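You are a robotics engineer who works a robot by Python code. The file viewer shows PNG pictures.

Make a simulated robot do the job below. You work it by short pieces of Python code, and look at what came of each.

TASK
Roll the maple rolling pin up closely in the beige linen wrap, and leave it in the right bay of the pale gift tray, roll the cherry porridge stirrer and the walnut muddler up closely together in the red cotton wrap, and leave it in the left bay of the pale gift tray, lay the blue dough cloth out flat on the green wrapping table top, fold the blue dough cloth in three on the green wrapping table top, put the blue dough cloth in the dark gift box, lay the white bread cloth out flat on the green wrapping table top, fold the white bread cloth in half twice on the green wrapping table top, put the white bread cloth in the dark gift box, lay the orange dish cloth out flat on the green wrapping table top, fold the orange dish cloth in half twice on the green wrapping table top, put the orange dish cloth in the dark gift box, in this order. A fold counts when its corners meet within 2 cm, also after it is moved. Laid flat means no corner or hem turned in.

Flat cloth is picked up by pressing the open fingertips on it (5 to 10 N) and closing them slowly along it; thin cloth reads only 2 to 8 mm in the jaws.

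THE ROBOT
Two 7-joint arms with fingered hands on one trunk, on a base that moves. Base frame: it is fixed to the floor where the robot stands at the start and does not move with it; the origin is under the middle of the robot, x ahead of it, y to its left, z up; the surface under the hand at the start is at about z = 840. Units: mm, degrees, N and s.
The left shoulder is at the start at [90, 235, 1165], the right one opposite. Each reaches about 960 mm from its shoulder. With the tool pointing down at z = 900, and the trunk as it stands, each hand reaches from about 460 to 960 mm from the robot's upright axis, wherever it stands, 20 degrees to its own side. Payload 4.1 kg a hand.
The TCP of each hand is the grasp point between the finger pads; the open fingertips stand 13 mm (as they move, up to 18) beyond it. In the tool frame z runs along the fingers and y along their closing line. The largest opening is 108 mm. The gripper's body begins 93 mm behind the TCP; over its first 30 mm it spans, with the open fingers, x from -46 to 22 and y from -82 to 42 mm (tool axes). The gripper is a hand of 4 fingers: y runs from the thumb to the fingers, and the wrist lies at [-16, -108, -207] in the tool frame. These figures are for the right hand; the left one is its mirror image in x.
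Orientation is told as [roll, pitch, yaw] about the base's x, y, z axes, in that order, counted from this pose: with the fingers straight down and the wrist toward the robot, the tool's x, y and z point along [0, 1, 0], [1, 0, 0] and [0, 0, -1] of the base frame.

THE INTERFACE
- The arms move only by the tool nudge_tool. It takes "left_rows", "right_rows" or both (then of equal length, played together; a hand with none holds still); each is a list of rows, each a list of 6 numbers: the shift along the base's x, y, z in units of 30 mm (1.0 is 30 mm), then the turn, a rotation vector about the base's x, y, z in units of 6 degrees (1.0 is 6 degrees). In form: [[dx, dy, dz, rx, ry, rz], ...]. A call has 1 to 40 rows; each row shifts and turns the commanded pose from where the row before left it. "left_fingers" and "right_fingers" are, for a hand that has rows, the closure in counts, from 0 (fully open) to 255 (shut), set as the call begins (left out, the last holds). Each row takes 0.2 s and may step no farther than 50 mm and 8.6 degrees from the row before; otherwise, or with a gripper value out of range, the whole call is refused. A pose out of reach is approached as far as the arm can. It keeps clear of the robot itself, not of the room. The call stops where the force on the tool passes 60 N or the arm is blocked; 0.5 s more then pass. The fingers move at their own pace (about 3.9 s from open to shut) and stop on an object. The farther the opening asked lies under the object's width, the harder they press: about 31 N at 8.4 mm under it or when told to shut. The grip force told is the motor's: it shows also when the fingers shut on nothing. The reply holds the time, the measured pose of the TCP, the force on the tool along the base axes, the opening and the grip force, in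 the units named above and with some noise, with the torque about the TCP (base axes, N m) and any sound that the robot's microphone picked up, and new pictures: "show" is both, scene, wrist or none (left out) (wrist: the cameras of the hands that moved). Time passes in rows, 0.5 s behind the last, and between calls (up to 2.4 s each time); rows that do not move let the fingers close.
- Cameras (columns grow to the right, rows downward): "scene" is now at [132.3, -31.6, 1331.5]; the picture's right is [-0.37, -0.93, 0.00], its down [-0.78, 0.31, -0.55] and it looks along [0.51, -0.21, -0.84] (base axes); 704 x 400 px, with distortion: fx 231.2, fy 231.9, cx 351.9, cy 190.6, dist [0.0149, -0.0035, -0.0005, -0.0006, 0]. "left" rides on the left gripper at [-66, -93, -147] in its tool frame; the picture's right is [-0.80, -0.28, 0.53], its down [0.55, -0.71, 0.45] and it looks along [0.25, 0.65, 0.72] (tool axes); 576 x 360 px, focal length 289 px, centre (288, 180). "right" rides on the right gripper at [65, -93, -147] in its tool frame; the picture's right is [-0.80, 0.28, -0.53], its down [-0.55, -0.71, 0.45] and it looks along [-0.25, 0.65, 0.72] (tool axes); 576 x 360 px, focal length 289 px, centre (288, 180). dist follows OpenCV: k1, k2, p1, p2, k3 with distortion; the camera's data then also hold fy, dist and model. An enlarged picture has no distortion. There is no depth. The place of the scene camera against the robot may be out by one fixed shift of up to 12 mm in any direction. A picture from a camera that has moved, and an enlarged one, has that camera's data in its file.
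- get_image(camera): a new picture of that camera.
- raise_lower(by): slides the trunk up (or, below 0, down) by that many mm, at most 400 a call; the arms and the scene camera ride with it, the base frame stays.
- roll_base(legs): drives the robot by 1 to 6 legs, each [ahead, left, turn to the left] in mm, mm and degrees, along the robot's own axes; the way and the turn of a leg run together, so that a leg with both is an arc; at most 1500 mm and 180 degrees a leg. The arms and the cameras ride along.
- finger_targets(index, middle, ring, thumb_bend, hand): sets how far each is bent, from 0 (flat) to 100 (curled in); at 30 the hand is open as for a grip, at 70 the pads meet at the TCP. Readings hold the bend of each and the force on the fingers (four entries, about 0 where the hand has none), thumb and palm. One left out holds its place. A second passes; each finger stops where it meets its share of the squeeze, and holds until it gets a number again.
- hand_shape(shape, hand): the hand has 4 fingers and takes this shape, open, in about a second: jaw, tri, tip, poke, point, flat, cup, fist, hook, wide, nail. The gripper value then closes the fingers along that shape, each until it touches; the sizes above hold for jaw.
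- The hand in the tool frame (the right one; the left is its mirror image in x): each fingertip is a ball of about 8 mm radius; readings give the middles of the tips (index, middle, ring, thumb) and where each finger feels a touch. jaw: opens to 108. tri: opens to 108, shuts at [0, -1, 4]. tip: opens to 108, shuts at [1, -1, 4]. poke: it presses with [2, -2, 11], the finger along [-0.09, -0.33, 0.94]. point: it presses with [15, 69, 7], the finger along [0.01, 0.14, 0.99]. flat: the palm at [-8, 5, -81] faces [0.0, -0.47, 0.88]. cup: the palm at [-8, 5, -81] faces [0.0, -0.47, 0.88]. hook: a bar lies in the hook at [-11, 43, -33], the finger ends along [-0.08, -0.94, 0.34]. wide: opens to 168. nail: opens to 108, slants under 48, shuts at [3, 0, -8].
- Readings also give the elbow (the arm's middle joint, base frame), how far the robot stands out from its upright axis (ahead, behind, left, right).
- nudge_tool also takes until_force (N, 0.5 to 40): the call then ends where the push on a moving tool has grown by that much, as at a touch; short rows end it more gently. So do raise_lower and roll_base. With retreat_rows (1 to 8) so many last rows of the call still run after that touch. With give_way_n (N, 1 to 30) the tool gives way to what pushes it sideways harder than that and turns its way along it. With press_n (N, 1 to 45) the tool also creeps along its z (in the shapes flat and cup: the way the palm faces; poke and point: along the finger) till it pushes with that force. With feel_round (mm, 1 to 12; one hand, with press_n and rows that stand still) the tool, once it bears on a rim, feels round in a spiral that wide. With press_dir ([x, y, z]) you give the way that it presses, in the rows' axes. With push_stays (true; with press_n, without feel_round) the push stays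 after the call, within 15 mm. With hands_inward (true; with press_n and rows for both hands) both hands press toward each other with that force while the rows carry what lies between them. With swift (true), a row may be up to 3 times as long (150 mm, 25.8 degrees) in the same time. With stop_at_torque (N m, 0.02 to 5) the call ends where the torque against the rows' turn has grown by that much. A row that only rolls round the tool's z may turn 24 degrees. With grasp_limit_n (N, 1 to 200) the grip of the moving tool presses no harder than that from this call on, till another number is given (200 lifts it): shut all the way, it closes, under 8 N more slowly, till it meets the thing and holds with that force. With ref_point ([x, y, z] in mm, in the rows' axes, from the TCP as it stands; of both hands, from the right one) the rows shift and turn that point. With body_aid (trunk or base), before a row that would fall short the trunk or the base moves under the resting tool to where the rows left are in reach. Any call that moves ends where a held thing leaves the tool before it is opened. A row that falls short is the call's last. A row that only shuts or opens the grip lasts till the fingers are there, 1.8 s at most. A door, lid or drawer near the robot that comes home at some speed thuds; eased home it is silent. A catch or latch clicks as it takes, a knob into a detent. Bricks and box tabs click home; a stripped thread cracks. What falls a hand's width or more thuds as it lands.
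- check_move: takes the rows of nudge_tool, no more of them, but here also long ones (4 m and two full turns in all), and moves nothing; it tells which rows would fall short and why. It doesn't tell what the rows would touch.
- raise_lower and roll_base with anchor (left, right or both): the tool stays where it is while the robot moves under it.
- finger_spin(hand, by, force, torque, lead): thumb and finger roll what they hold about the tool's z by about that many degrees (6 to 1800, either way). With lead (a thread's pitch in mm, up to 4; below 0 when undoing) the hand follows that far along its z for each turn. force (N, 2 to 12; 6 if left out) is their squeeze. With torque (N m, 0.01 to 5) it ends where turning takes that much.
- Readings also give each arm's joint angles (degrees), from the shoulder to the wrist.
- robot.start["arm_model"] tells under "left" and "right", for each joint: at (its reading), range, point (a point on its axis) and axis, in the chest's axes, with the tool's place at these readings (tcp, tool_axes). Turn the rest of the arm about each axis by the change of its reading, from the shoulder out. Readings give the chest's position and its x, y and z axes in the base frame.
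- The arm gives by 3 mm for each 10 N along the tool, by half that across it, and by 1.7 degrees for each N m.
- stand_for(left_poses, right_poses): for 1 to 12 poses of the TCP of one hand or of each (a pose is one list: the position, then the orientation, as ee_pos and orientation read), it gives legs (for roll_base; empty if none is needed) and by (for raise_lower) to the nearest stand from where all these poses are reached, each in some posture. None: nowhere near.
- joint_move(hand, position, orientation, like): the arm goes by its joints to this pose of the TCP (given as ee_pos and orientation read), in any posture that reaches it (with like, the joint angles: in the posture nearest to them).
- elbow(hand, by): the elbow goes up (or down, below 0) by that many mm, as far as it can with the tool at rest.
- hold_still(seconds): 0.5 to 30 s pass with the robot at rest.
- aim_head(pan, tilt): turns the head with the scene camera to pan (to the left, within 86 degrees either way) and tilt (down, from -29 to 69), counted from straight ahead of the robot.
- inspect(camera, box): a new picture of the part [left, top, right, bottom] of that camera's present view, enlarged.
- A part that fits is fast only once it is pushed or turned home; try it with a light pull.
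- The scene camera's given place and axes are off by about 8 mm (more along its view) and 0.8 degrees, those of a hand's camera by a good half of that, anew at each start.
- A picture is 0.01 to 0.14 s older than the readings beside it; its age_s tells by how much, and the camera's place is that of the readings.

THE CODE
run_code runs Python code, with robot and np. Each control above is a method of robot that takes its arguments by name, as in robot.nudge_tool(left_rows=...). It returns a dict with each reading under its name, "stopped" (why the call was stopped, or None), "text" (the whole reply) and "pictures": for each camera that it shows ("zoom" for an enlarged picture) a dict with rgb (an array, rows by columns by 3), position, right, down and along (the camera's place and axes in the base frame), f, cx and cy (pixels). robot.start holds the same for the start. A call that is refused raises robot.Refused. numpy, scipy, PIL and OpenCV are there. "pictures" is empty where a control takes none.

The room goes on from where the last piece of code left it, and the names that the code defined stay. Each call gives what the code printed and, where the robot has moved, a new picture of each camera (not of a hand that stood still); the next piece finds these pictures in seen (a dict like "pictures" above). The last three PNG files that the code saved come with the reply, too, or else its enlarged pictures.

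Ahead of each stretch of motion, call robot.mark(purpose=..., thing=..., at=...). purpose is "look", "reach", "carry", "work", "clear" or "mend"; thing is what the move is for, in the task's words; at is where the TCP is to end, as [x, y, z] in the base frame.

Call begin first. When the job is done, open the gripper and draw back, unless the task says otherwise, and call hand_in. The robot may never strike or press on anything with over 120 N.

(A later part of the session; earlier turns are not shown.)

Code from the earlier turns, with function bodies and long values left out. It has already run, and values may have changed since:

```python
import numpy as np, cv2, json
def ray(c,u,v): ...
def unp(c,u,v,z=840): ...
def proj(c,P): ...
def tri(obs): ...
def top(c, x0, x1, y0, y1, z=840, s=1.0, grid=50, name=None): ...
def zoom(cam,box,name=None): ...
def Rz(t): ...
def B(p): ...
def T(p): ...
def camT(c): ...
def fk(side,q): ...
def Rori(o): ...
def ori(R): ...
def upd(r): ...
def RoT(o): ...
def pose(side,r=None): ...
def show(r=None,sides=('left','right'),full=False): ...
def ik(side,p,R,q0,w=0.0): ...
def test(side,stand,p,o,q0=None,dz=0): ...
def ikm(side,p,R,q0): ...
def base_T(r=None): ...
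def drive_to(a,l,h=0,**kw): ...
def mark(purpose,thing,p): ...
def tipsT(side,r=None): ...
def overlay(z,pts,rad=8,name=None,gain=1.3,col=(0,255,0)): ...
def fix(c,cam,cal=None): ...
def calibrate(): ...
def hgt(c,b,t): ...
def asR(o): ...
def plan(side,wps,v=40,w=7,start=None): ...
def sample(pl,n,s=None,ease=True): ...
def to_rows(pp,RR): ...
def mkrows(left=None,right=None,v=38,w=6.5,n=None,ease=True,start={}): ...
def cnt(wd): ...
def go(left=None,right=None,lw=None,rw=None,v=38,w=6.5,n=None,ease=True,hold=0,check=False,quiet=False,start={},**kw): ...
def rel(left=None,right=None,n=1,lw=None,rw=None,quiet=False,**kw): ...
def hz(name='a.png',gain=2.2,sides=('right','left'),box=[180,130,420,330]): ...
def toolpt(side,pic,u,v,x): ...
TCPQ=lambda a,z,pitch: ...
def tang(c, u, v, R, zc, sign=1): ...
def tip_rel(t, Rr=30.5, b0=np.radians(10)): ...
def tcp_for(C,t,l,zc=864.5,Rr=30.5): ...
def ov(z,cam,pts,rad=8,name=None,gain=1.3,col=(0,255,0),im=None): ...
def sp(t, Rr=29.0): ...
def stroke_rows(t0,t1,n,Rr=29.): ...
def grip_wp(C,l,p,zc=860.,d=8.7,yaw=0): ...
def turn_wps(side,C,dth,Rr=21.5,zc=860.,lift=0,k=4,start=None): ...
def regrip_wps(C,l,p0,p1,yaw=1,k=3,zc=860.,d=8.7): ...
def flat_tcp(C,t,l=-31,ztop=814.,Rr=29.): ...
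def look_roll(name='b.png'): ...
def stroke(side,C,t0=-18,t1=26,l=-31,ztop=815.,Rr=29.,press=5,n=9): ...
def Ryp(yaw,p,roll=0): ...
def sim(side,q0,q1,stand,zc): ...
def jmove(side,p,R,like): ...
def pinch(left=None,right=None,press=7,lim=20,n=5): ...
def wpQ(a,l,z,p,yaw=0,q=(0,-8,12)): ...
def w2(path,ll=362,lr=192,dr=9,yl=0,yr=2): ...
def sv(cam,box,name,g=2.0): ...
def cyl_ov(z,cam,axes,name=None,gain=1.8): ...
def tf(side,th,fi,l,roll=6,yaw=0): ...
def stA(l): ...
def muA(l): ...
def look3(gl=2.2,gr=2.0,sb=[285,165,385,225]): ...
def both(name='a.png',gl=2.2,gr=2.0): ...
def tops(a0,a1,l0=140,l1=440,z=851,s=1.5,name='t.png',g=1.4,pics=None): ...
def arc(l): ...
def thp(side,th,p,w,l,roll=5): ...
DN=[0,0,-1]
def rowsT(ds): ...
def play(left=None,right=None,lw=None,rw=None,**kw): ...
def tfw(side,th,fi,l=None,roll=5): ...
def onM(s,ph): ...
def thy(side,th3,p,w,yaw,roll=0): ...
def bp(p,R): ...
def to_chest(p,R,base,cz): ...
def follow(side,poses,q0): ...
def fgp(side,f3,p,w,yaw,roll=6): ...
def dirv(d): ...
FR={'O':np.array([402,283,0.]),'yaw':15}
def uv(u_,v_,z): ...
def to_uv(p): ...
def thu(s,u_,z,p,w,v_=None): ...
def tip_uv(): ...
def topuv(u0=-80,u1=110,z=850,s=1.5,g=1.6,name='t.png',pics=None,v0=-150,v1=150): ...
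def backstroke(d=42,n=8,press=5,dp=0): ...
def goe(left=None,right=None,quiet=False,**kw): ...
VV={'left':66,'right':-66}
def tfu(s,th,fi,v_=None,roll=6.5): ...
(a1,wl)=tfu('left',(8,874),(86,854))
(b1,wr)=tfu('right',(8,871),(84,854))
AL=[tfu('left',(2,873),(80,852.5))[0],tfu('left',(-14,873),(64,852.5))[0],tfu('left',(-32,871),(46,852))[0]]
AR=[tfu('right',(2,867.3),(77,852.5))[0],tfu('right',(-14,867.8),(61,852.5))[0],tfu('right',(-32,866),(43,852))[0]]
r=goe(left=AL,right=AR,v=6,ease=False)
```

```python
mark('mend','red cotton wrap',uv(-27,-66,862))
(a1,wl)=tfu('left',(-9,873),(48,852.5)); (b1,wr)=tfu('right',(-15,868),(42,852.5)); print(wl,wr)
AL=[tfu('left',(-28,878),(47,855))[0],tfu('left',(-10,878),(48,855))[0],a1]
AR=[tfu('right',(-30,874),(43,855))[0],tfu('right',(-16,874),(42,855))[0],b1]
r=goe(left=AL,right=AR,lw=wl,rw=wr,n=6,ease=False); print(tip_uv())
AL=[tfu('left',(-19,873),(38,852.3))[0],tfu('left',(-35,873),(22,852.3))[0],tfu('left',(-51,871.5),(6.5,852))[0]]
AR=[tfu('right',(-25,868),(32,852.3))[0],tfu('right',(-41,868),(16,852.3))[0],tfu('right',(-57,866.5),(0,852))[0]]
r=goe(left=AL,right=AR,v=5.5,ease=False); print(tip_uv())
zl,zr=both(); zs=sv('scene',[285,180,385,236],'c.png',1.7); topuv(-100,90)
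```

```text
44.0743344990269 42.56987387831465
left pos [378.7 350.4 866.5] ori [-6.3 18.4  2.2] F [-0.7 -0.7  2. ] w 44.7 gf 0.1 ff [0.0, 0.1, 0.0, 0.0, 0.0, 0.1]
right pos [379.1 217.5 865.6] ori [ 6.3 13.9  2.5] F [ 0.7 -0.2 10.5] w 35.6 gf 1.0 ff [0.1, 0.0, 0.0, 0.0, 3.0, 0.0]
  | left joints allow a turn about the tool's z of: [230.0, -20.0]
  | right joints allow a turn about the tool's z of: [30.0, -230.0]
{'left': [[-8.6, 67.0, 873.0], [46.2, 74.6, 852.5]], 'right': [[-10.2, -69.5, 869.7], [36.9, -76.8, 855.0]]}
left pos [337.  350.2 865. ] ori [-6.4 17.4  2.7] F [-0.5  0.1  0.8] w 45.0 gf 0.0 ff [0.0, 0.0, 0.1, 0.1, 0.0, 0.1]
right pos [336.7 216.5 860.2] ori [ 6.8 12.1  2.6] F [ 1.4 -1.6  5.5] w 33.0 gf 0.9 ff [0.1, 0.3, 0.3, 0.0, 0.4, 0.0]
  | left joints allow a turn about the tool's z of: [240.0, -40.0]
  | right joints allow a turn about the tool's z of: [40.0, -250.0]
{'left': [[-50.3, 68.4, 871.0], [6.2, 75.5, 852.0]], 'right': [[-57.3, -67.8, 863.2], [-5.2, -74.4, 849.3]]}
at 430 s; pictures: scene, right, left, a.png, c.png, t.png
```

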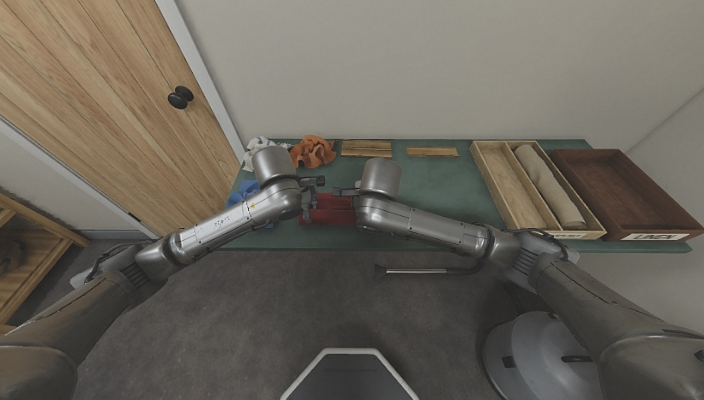

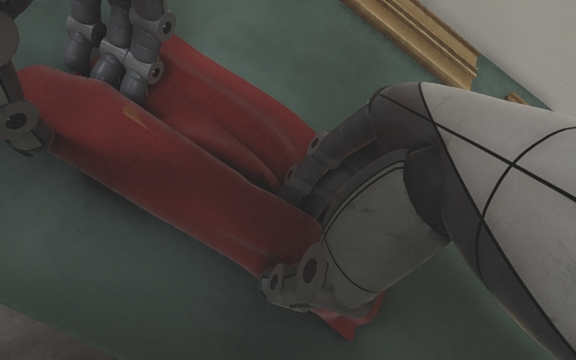

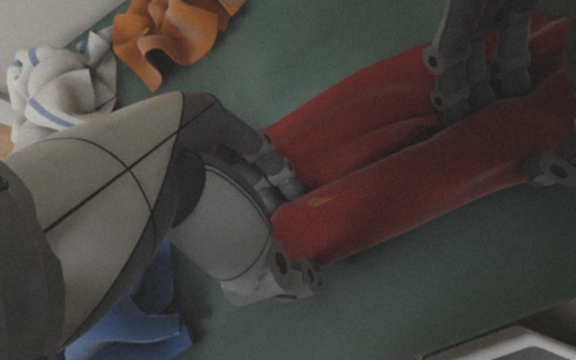

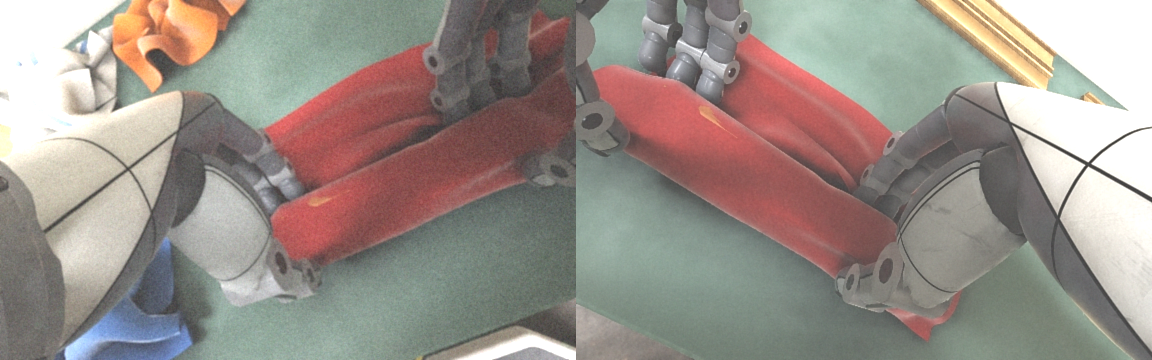

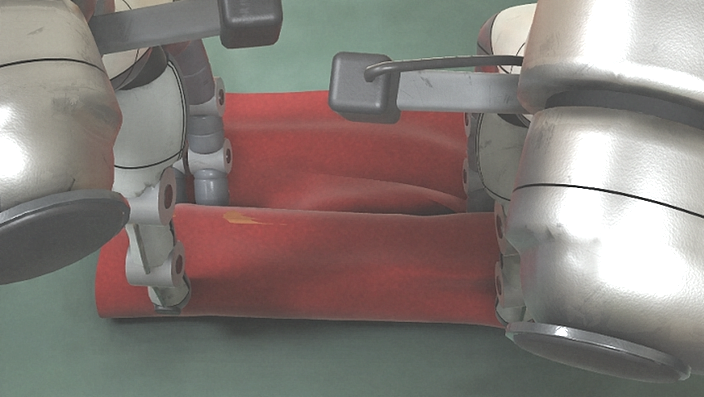

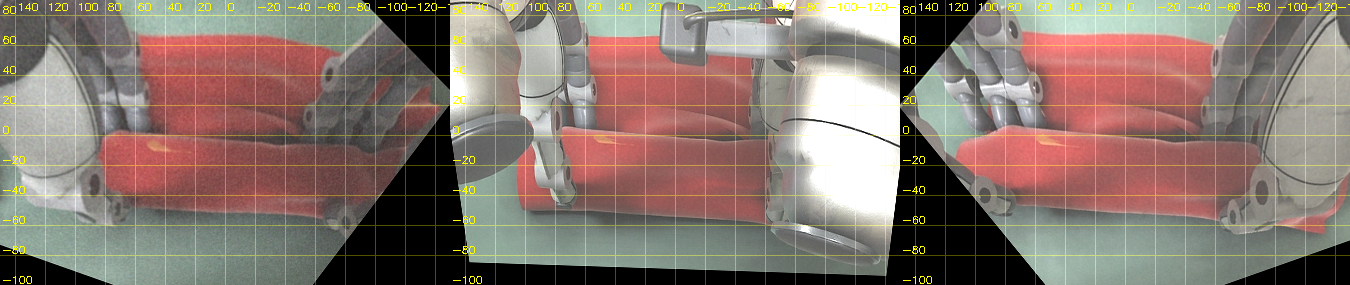

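```python
a=sv('left',[270,60,510,230],'a.png',2.9); b=sv('right',[70,50,330,230],'b.png',2.7); c=sv('left',[440,0,576,130],'c.png',2.9)
```

```text
at 430 s; pictures: a.png, b.png, c.png
```

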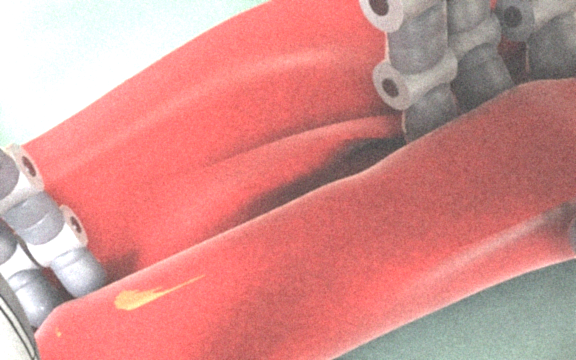

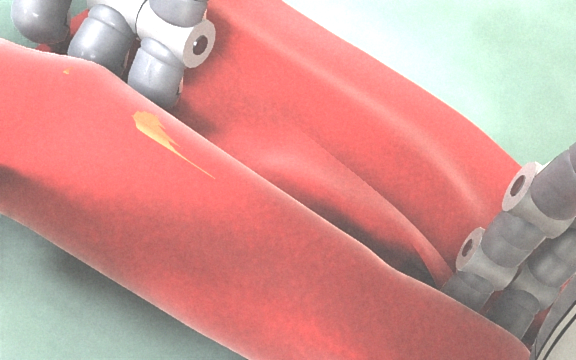

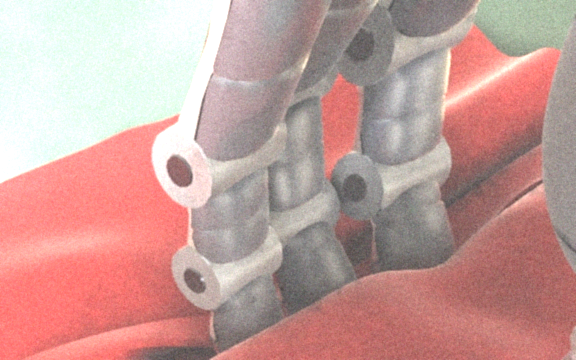

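```python
mark('work','red cotton wrap',uv(62,-66,868))
def thv(s,u_,z,p,w): 
    D=w+16.5; ang=np.radians(p+np.degrees(np.arctan2(1.5,D)))
    return tfu(s,(u_,z),(u_+D*np.cos(ang),z-D*np.sin(ang)))[0]
AL=[thv('left',-40,872,17,45),thv('left',-25,872.5,14,45),thv('left',-5,872,11,45),thv('left',20,872.5,9,45),thv('left',40,871.5,8,45)]
AR=[thv('right',-47,866.8,14,45),thv('right',-32,868.5,11,45),thv('right',-11,868.5,8,45),thv('right',15,869.5,6,45),thv('right',36,868.5,5,45)]
r=goe(left=AL,right=AR,rw=45,v=6.5,ease=False); print(tip_uv())
zl,zr=both(); zs=sv('scene',[285,175,385,231],'c.png',1.7); topuv(-60,120)
```

```text
left pos [429.7 353.3 871.3] ori [-6.7  8.2  2.3] F [-0.8 -0.3  4. ] w 43.7 gf 0.1 ff [0.1, 0.0, 0.1, 0.0, 1.3, 0.0]
right pos [429.7 221.  867.2] ori [6.4 5.3 2.5] F [-1.2 -0.9  2.1] w 45.5 gf 0.1 ff [0.1, 0.0, 0.1, 0.0, 0.3, 0.1]
  | left joints allow a turn about the tool's z of: [230.0, -20.0]
  | right joints allow a turn about the tool's z of: [30.0, -230.0]
{'left': [[40.6, 68.4, 871.0], [101.1, 75.9, 861.9]], 'right': [[35.1, -68.6, 867.0], [95.2, -74.2, 859.0]]}
at 433 s; pictures: scene, right, left, a.png, c.png, t.png
```

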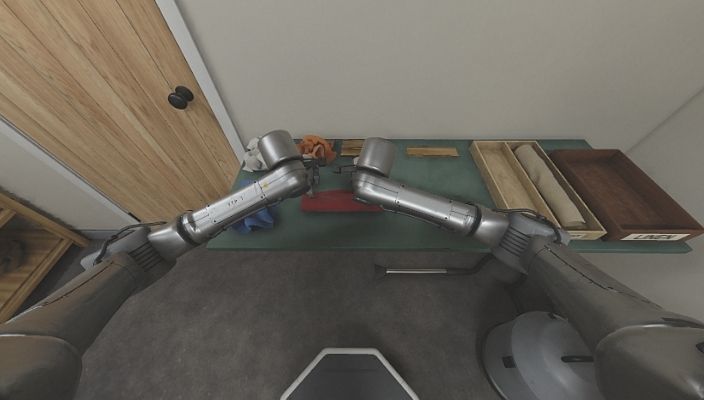

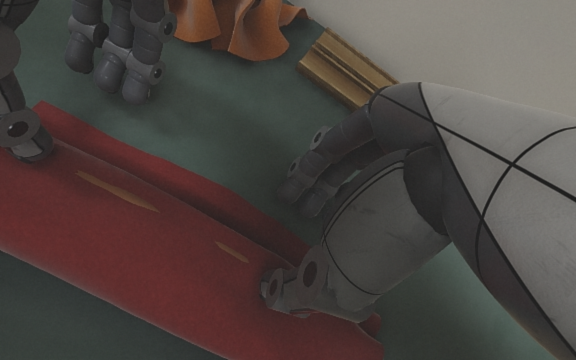

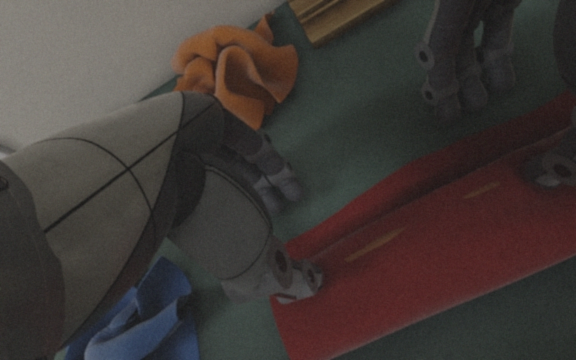

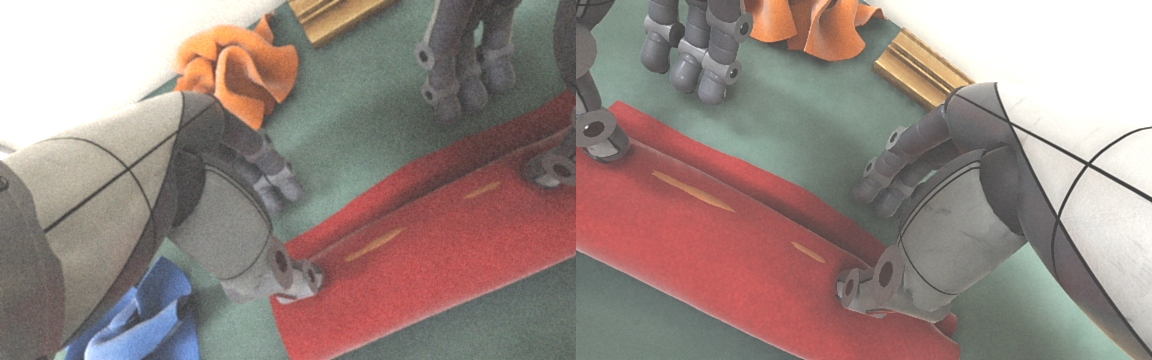

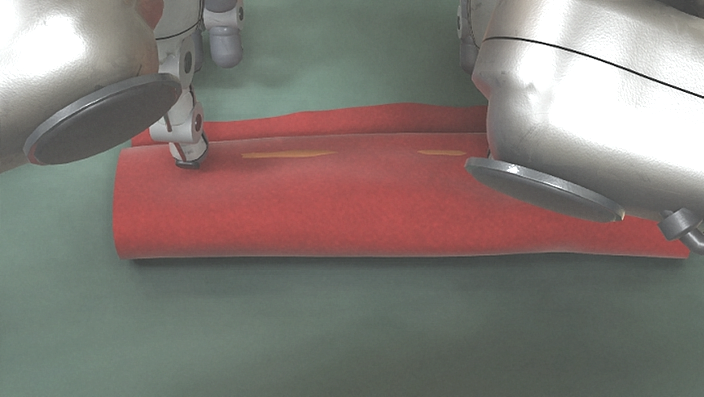

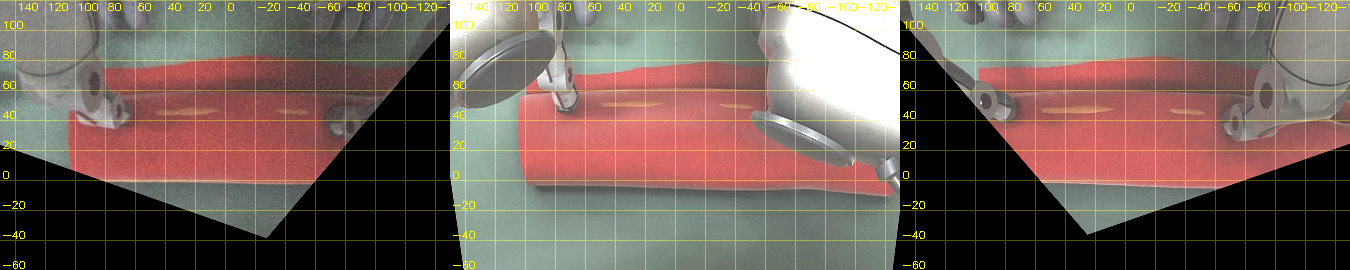

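```python
mark('work','red cotton wrap',uv(118,-66,870))
AL=[thv('left',37,881,8,26),thv('left',6,881,10,26),thv('left',2,872.3,12,26)]
AR=[thv('right',32,878,6,26),thv('right',3,878,8,26),thv('right',-1,868.3,10,26)]
r=goe(left=AL,right=AR,lw=26,rw=26,v=12); print(tip_uv())
AL=[thv('left',22,873,12,26),thv('left',50,872.8,12,26),thv('left',80,873,12,26),thv('left',100,872.3,12,26)]
AR=[thv('right',19,869.3,10,26),thv('right',47,869.5,10,26),thv('right',77,870.3,10,26),thv('right',97,869.8,10,26)]
r=goe(left=AL,right=AR,v=7,ease=False); print(tip_uv())
zl,zr=both(); zs=sv('scene',[285,160,385,216],'c.png',1.7); topuv(-10,170)
```

```text
left pos [381.2 351.1 872.3] ori [-6.3 11.7  2.7] F [-1.  -1.   7.8] w 26.5 gf 0.0 ff [0.0, 0.0, 0.0, 0.0, 0.6, 0.1]
right pos [385.2 218.  868.5] ori [6.7 9.7 2.3] F [ 0.6 -1.5  3.3] w 25.2 gf 0.0 ff [0.1, 0.0, 0.0, 0.0, 0.1, 0.1]
  | left joints allow a turn about the tool's z of: [240.0, -30.0]
  | right joints allow a turn about the tool's z of: [30.0, -240.0]
{'left': [[0.0, 66.3, 874.2], [40.8, 75.2, 862.8]], 'right': [[1.3, -67.5, 868.3], [39.2, -76.1, 858.8]]}
left pos [480.8 355.9 868.5] ori [-6.8 12.   2.5] F [-0.8 -0.7 -0.3] w 24.7 gf 0.1 ff [0.0, 0.0, 0.1, 0.1, 0.0, 0.0]
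right pos [483.2 223.5 867.9] ori [6.1 9.9 2.3] F [-0.2  1.  -0.2] w 24.2 gf 0.1 ff [0.1, 0.1, 0.0, 0.0, 0.1, 0.0]
  | left joints allow a turn about the tool's z of: [120.0, -20.0]
  | right joints allow a turn about the tool's z of: [30.0, -110.0]
{'left': [[100.4, 67.3, 869.4], [140.5, 75.5, 858.8]], 'right': [[98.2, -66.1, 867.3], [138.1, -75.6, 858.6]]}
at 438 s; pictures: scene, right, left, a.png, c.png, t.png
```

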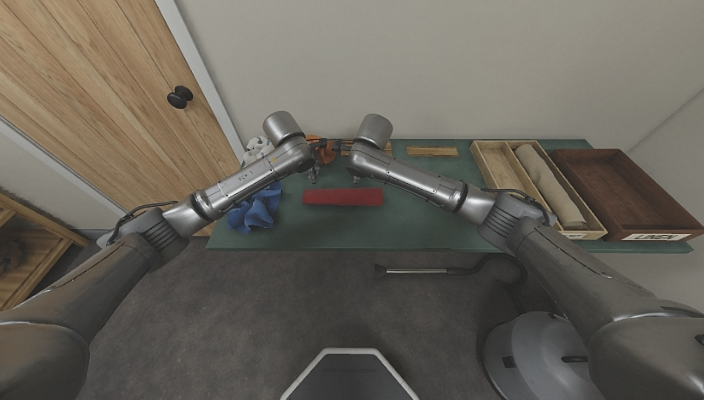

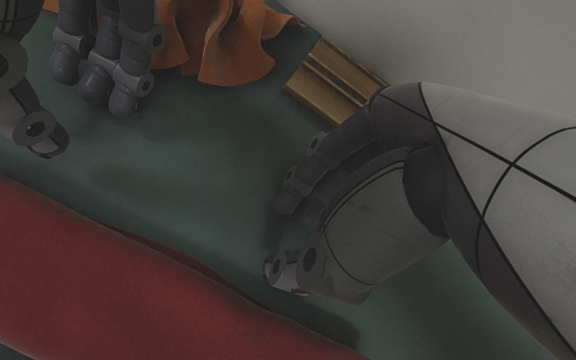

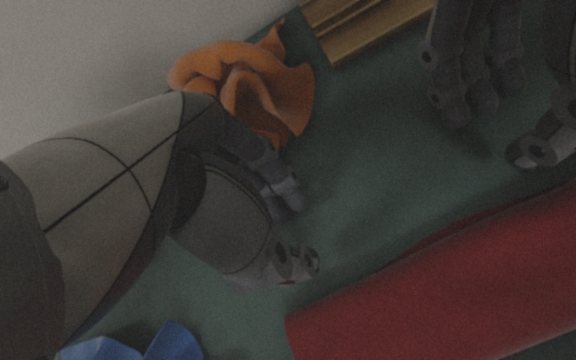

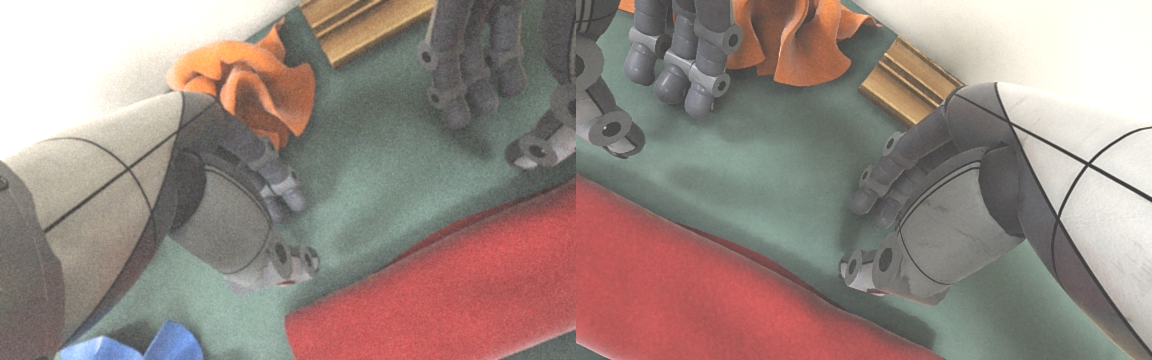

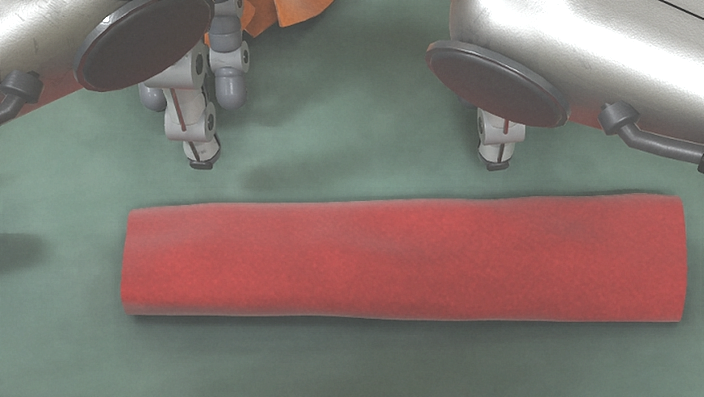

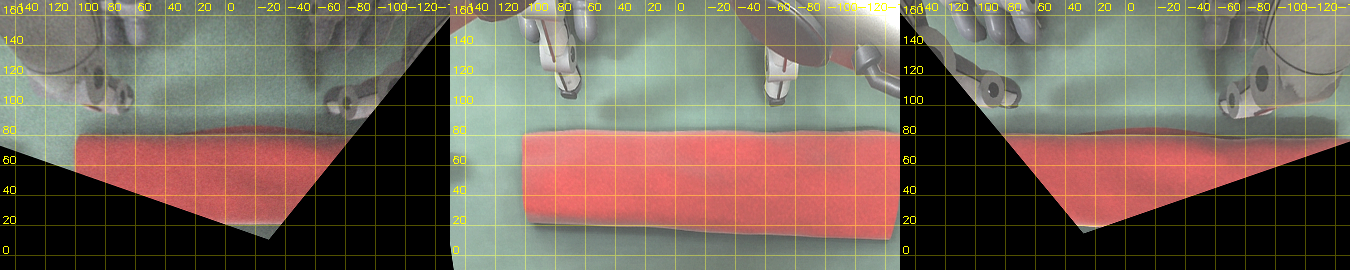

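```python
def fgu(s,u_,v_,z,p,w): return fgp(s,uv(u_,v_,z),p,w,FR['yaw'],6)
mark('work','red cotton wrap',uv(50,-80,873))
AL=[thv('left',95,884,10,24),fgu('left',40,55,886,-2,24),fgu('left',26,54,873.5,-6,24)]
AR=[thv('right',93,882,8,24),fgu('right',36,-92,886,-2,24),fgu('right',22,-94,872.5,-6,24)]
r=goe(left=AL,right=AR,v=22); print(tip_uv())
d=42;n=7; dz=np.diff(np.sqrt(20.5**2-np.linspace(-10,9,n+1)**2))
R_=[(0,0,0,0,0,0)]*3+[tuple(d/n*dirv(FR['yaw'])+[0,0,z])+(0,0,0) for z in dz]
r=play(R_,R_,press_n=4.5,press_dir=DN); show(); print(tip_uv())
zl,zr=both(); zs=sv('scene',[285,160,385,216],'c.png',1.7); topuv(-10,170,v0=-170,v1=130)
```

```text
left pos [364.2 328.9 876.9] ori [-5.8 -6.3  2.2] F [-2.  -0.4  1.6] w 24.7 gf 0.0 ff [0.1, 0.0, 0.0, 0.0, 0.1, 0.1]
right pos [365.  199.2 874.7] ori [ 6.2 -5.6  2.5] F [ 0.  -1.6  0.1] w 24.2 gf 0.1 ff [0.0, 0.0, 0.0, 0.1, 0.0, 0.0]
  | left joints allow a turn about the tool's z of: [270.0, -20.0]
  | right joints allow a turn about the tool's z of: [30.0, -80.0]
{'left': [[-16.4, 45.5, 870.7], [25.0, 53.6, 873.4]], 'right': [[-20.0, -85.3, 868.4], [20.9, -94.6, 870.7]]}
left pos [405.7 330.2 873.8] ori [-5.8 -6.4  2.2] F [-1.6 -2.   6. ] w 25.7 gf 0.0 ff [0.7, 0.4, 0.1, 0.1, 0.0, 0.0]
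right pos [406.9 201.8 862.8] ori [ 6.1 -6.2  2.5] F [-2.3 -0.8  2.4] w 24.4 gf 0.0 ff [0.1, 3.0, 0.0, 0.1, 0.0, 0.0]
  | left joints allow a turn about the tool's z of: [260.0, -20.0]
  | right joints allow a turn about the tool's z of: [30.0, -80.0]
{'left': [[25.2, 45.0, 867.6], [65.7, 53.5, 872.2]], 'right': [[22.1, -84.4, 856.3], [62.1, -93.3, 861.1]]}
at 443 s; pictures: scene, right, left, a.png, c.png, t.png
```

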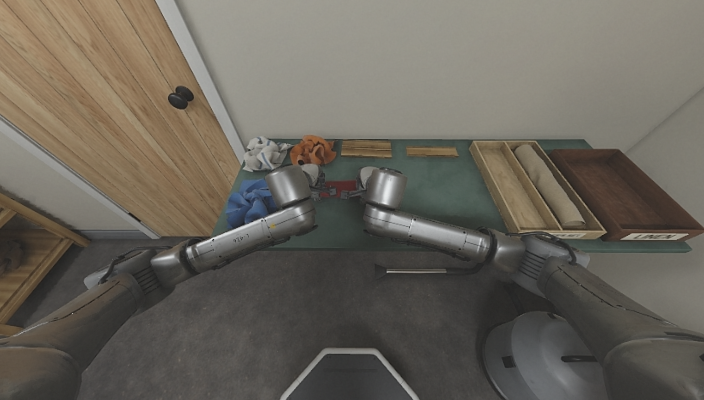

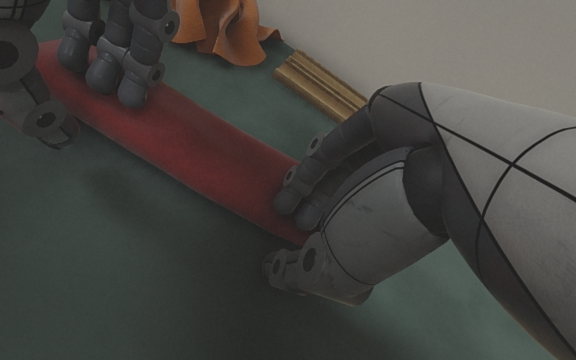

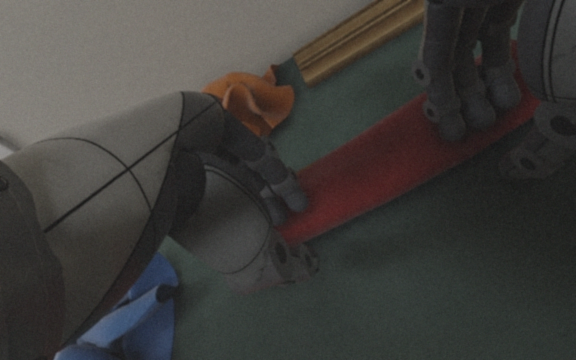

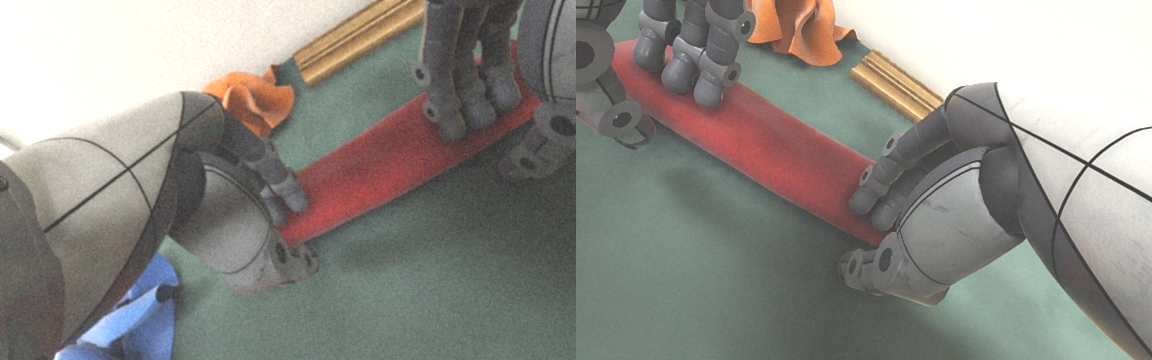

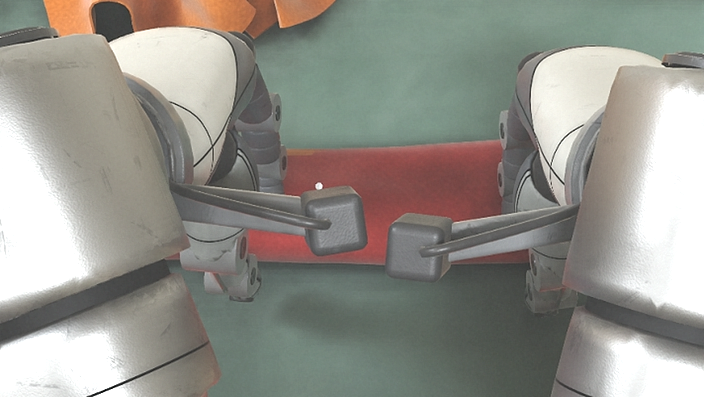

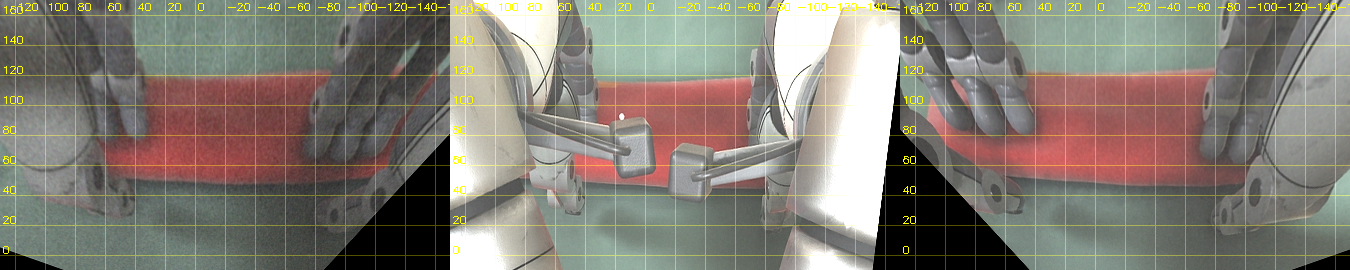

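```python
mark('reach','red roll (stirrer and muddler in the red cotton wrap)',uv(85,-150,905))
AL=[((406,331,893),(-5,-3,2.5)),(uv(85,105,912),(0,12,2.5))]
AR=[((405,202,890),(5,-3,2.5)),(uv(85,-150,912),(0,12,2.5))]
r=goe(left=AL,right=AR,v=22,lw=50,rw=50)
zl,zr=both(); zs=sv('scene',[285,160,395,222],'c.png',1.7); topuv(0,170,v0=-170,v1=130)
```

```text
left pos [441.3 393.3 909.8] ori [-0.1 12.2  2.9] F [-0.9 -1.2  0.8] w 48.4 gf 0.1 ff [0.0, 0.1, 0.0, 0.0, 0.0, 0.0]
right pos [452.8 137.5 910.3] ori [ 0.3 12.4  2.7] F [-0.4 -0.   0.1] w 50.2 gf 0.1 ff [0.1, 0.0, 0.0, 0.1, 0.0, 0.0]
  | left joints allow a turn about the tool's z of: [220.0, -110.0]
  | right joints allow a turn about the tool's z of: [140.0, -150.0]
at 445 s; pictures: scene, right, left, a.png, c.png, t.png
```

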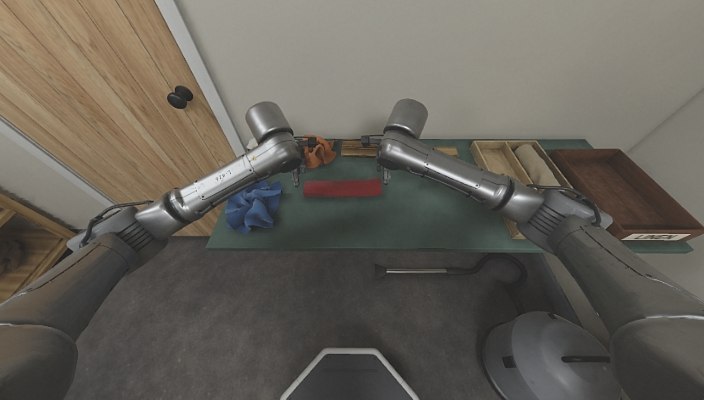

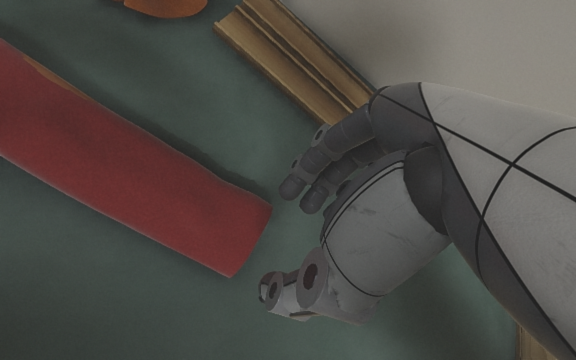

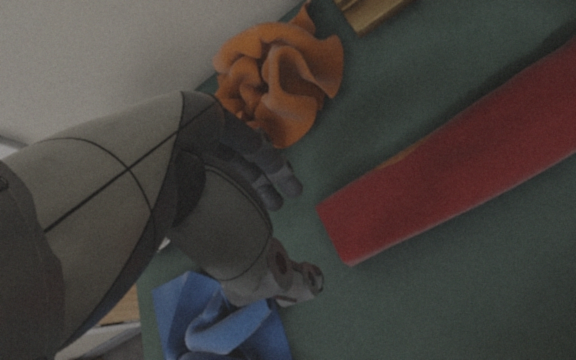

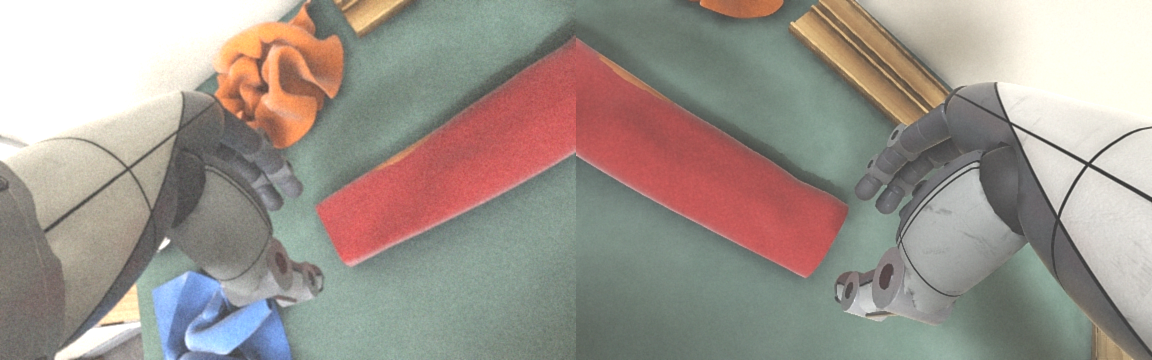

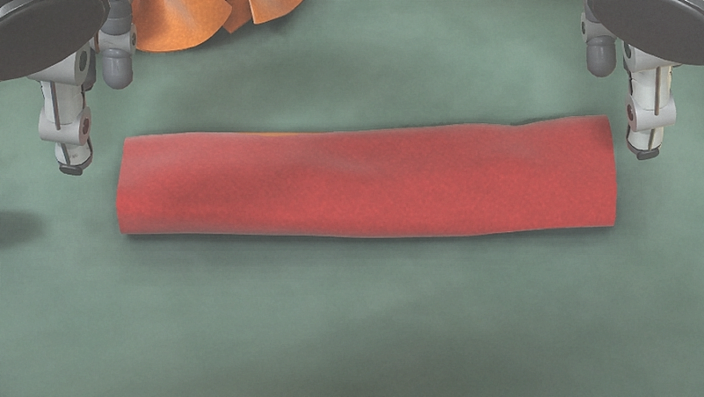

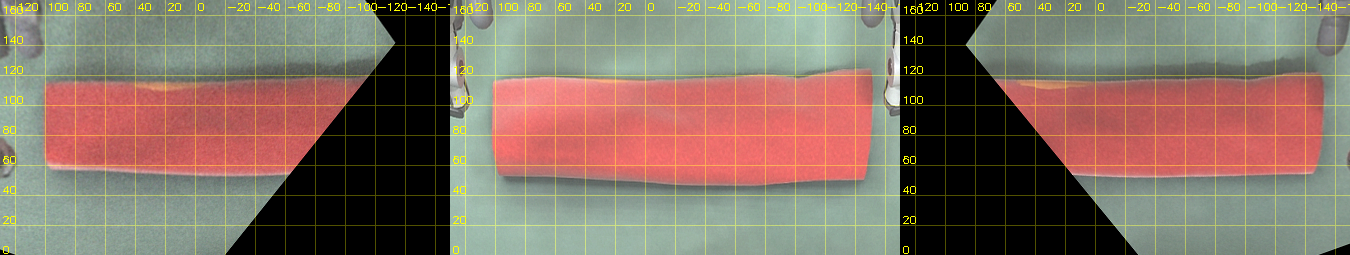

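```python
YW={'left':-10,'right':10}; VG={'left':44,'right':-88}
def cg(s,u_,z,p,dy=0): return (uv(u_,VG[s],z),Ryp(FR['yaw']+YW[s]+dy,p,1.5 if s=='right' else -1.5))
AL=[cg('left',86,888,-1),cg('left',86,856.5,-2.5)]; AR=[cg('right',85,888,-1),cg('right',85,856.5,-2.5)]
go(left=AL,right=AR,check=True)
mark('reach','red roll (stirrer and muddler in the red cotton wrap)',AR[-1][0])
r=goe(left=AL[:1],right=AR[:1],lw=82,rw=84,n=7,quiet=True)
r=goe(left=AL[1:],right=AR[1:],n=6,until_force=7); print(tip_uv())
zl,zr=both()
```

```text
check 5 every row is in reach
left fingertips at the last pose, as now bent (base frame): [[557.0, 134.0, 853.0], [566.0, 151.0, 853.0], [574.0, 166.0, 857.0], [504.0, 175.0, 852.0]]
right fingertips at the last pose, as now bent (base frame): [[524.0, 37.0, 854.0], [523.0, 18.0, 854.0], [520.0, 1.0, 857.0], [458.0, 34.0, 852.0]]
left pos [445.5 332.3 856.4] ori [-1.4 -2.2 -7.6] F [-0.8 -0.5  1.7] w 86.6 gf 0.2 ff [0.0, 0.0, 0.0, 0.0, 0.1, 0.0]
right pos [449.8 200.3 856.8] ori [ 1.6 -2.2 12.3] F [ 0.9 -1.3  1.6] w 83.2 gf 0.0 ff [0.0, 0.1, 0.1, 0.0, 0.0, 0.0]
  | left joints allow a turn about the tool's z of: [230.0, -30.0]
  | right joints allow a turn about the tool's z of: [30.0, -220.0]
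{'left': [[39.5, 58.2, 851.3], [136.7, 45.0, 853.9]], 'right': [[36.7, -101.6, 851.7], [136.4, -88.7, 854.5]]}
at 449 s; pictures: scene, right, left, a.png
```

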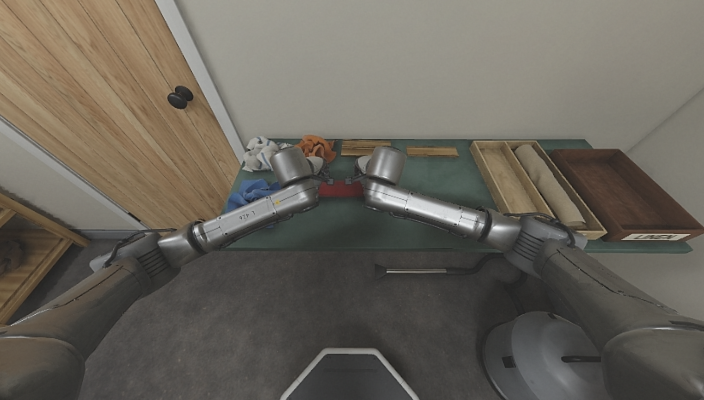

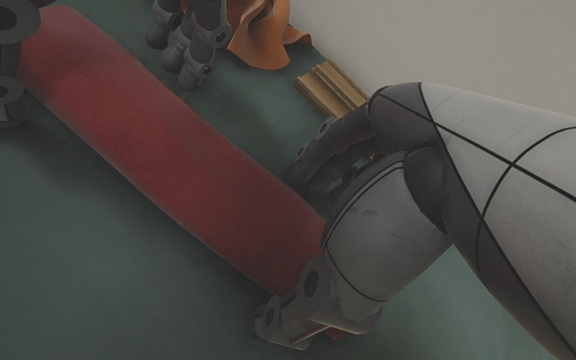

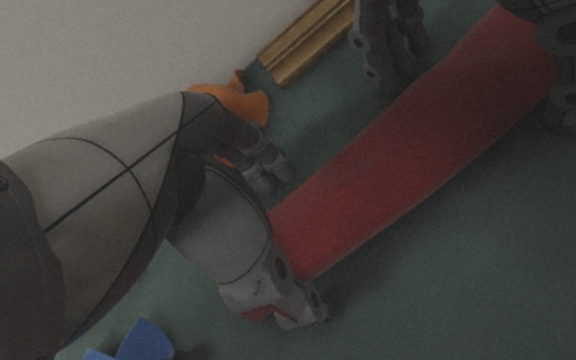

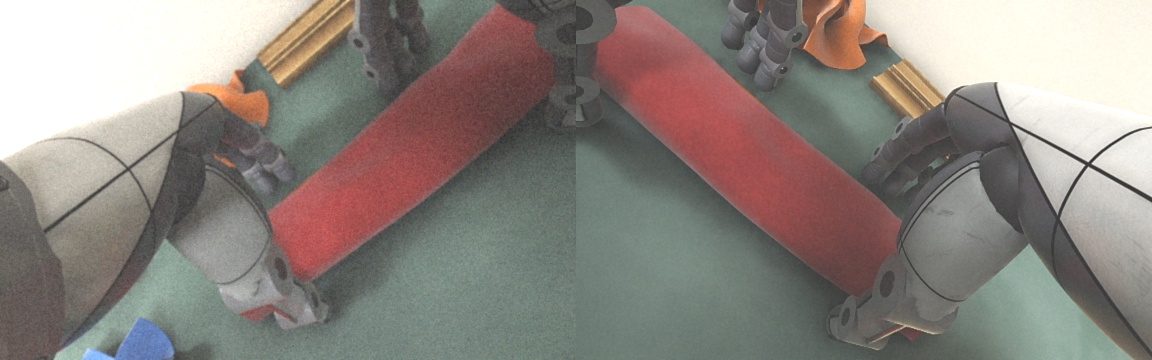

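```python
mark('work','red roll (stirrer and muddler in the red cotton wrap)',uv(101,-88,855))
f=dirv(FR['yaw']); N=10
RL=[tuple(1.35*f+[0,0,-0.1])+(0,-0.13,0)]*N; RR=[tuple(1.5*f+[0,0,-0.13])+(0,-0.13,0)]*N
r=play(RL,RR,lw=36,rw=36,grasp_limit_n=6); show(full=True); print(tip_uv())
zl,zr=both()
a=sv('left',[270,0,576,290],'b.png',2.7); b=sv('right',[0,0,340,290],'c.png',2.5)
```

```text
left pos [459.  332.  855.9] ori [-1.3 -3.5 -7.3] F [-1.5 -2.5  1.6] w 45.2 gf 5.8 ff [0.0, 0.2, 0.0, 0.0, 0.1, 0.0]
   q [37.0, 32.3, -53.0, 106.5, 15.5, -75.7, 59.7] elbow [129. 628. 993.] tips [[487.4, 319.3, 854.0], [487.2, 337.5, 853.8], [484.3, 356.0, 855.7], [424.6, 340.2, 851.3]]
right pos [463.9 200.3 856.4] ori [ 1.3 -3.4 12.7] F [-2.6  1.8 -0.7] w 39.8 gf 6.1 ff [0.6, 0.3, 0.0, 0.0, 0.3, 0.0]
   q [44.3, 29.5, -61.1, 102.6, 17.7, -73.1, 63.6] elbow [ 171. -133. 1015.] tips [[489.4, 215.2, 854.3], [490.6, 195.8, 853.1], [491.1, 179.3, 857.2], [435.2, 192.4, 851.8]]
  | left joints allow a turn about the tool's z of: [230.0, -30.0]
  | right joints allow a turn about the tool's z of: [30.0, -220.0]
{'left': [[66.0, 53.4, 851.3], [128.4, 47.9, 853.8]], 'right': [[70.2, -94.8, 851.8], [125.6, -93.8, 853.1]]}
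at 451 s; pictures: scene, right, left, a.png, b.png, c.png
```

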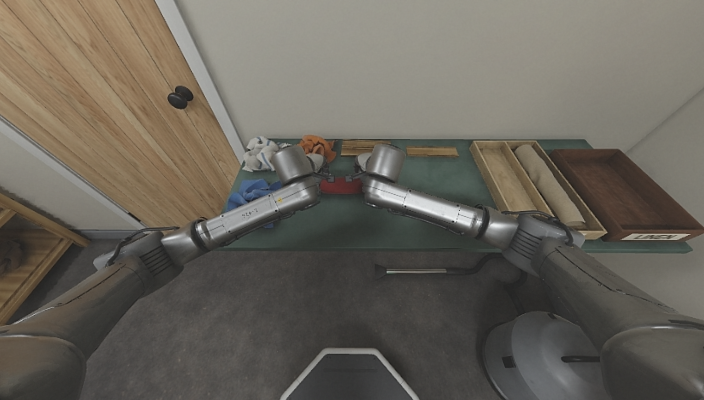

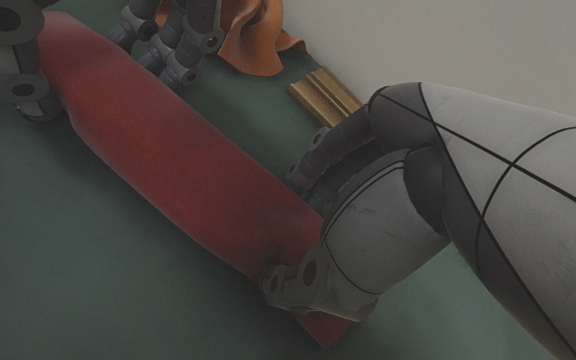

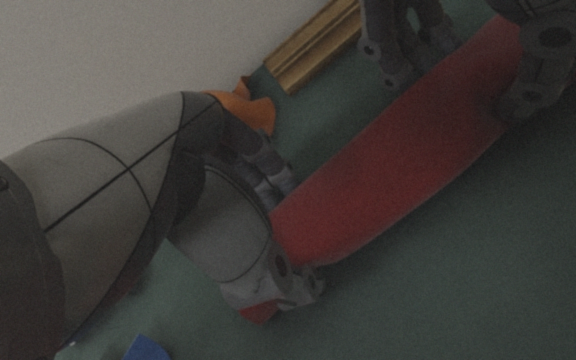

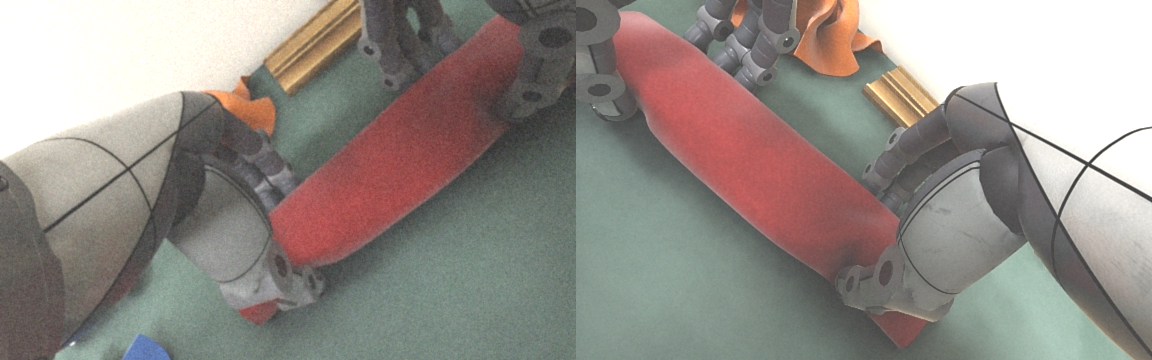

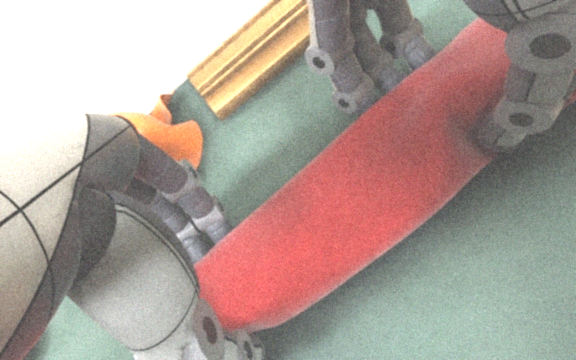

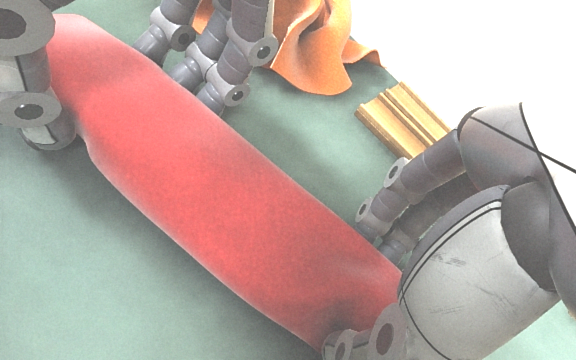

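```python
mark('carry','red roll (stirrer and muddler in the red cotton wrap)',uv(101,-88,866))
ax=dirv(FR['yaw']+90)
R_=[(0,0,-0.7)+tuple(1.0*ax)]*2
r=play(R_,R_); show(); print(tip_uv())
R_=[(0,0,2,0,0,0),(0,0,3,0,0,0),(0,0,3,0,0,0),(0,0,3,0,0,0)]+[(0,0,0,0,0,0)]*5
r=play(R_,R_); show(); print(tip_uv())
zl,zr=both()
a=sv('left',[270,0,576,290],'b.png',2.7); b=sv('right',[0,0,340,290],'c.png',2.5)
```

```text
left pos [458.9 332.3 854.4] ori [-1.8 -1.6 -7.3] F [-1.1 -0.8  1.2] w 42.9 gf 6.2 ff [0.2, 0.3, 0.0, 0.0, 0.0, 0.0]
right pos [464.7 200.4 854.8] ori [ 1.6 -1.5 12.6] F [-0.5  0.3  1. ] w 35.9 gf 3.0 ff [0.3, 0.1, 0.1, 0.0, 1.1, 0.1]
  | left joints allow a turn about the tool's z of: [220.0, -30.0]
  | right joints allow a turn about the tool's z of: [30.0, -210.0]
{'left': [[67.8, 53.0, 850.6], [126.8, 48.1, 851.0]], 'right': [[73.5, -94.7, 850.9], [125.8, -94.0, 850.8]]}
left pos [459.2 332.7 865.3] ori [-1.9 -1.6 -7.4] F [0.8 0.4 0.9] w 26.0 gf 0.8 ff [0.4, 0.0, 0.1, 0.0, 0.1, 0.0]
right pos [464.4 200.3 865.8] ori [ 1.7 -1.5 12.6] F [-1.4 -0.8 -0.5] w 26.5 gf 0.5 ff [0.1, 0.1, 0.0, 0.0, 0.1, 0.0]
  | left joints allow a turn about the tool's z of: [220.0, -30.0]
  | right joints allow a turn about the tool's z of: [30.0, -210.0]
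{'left': [[77.8, 49.0, 862.2], [118.9, 50.4, 861.2]], 'right': [[77.2, -92.6, 861.9], [121.5, -93.9, 862.1]]}
at 455 s; pictures: scene, right, left, a.png, b.png, c.png
```

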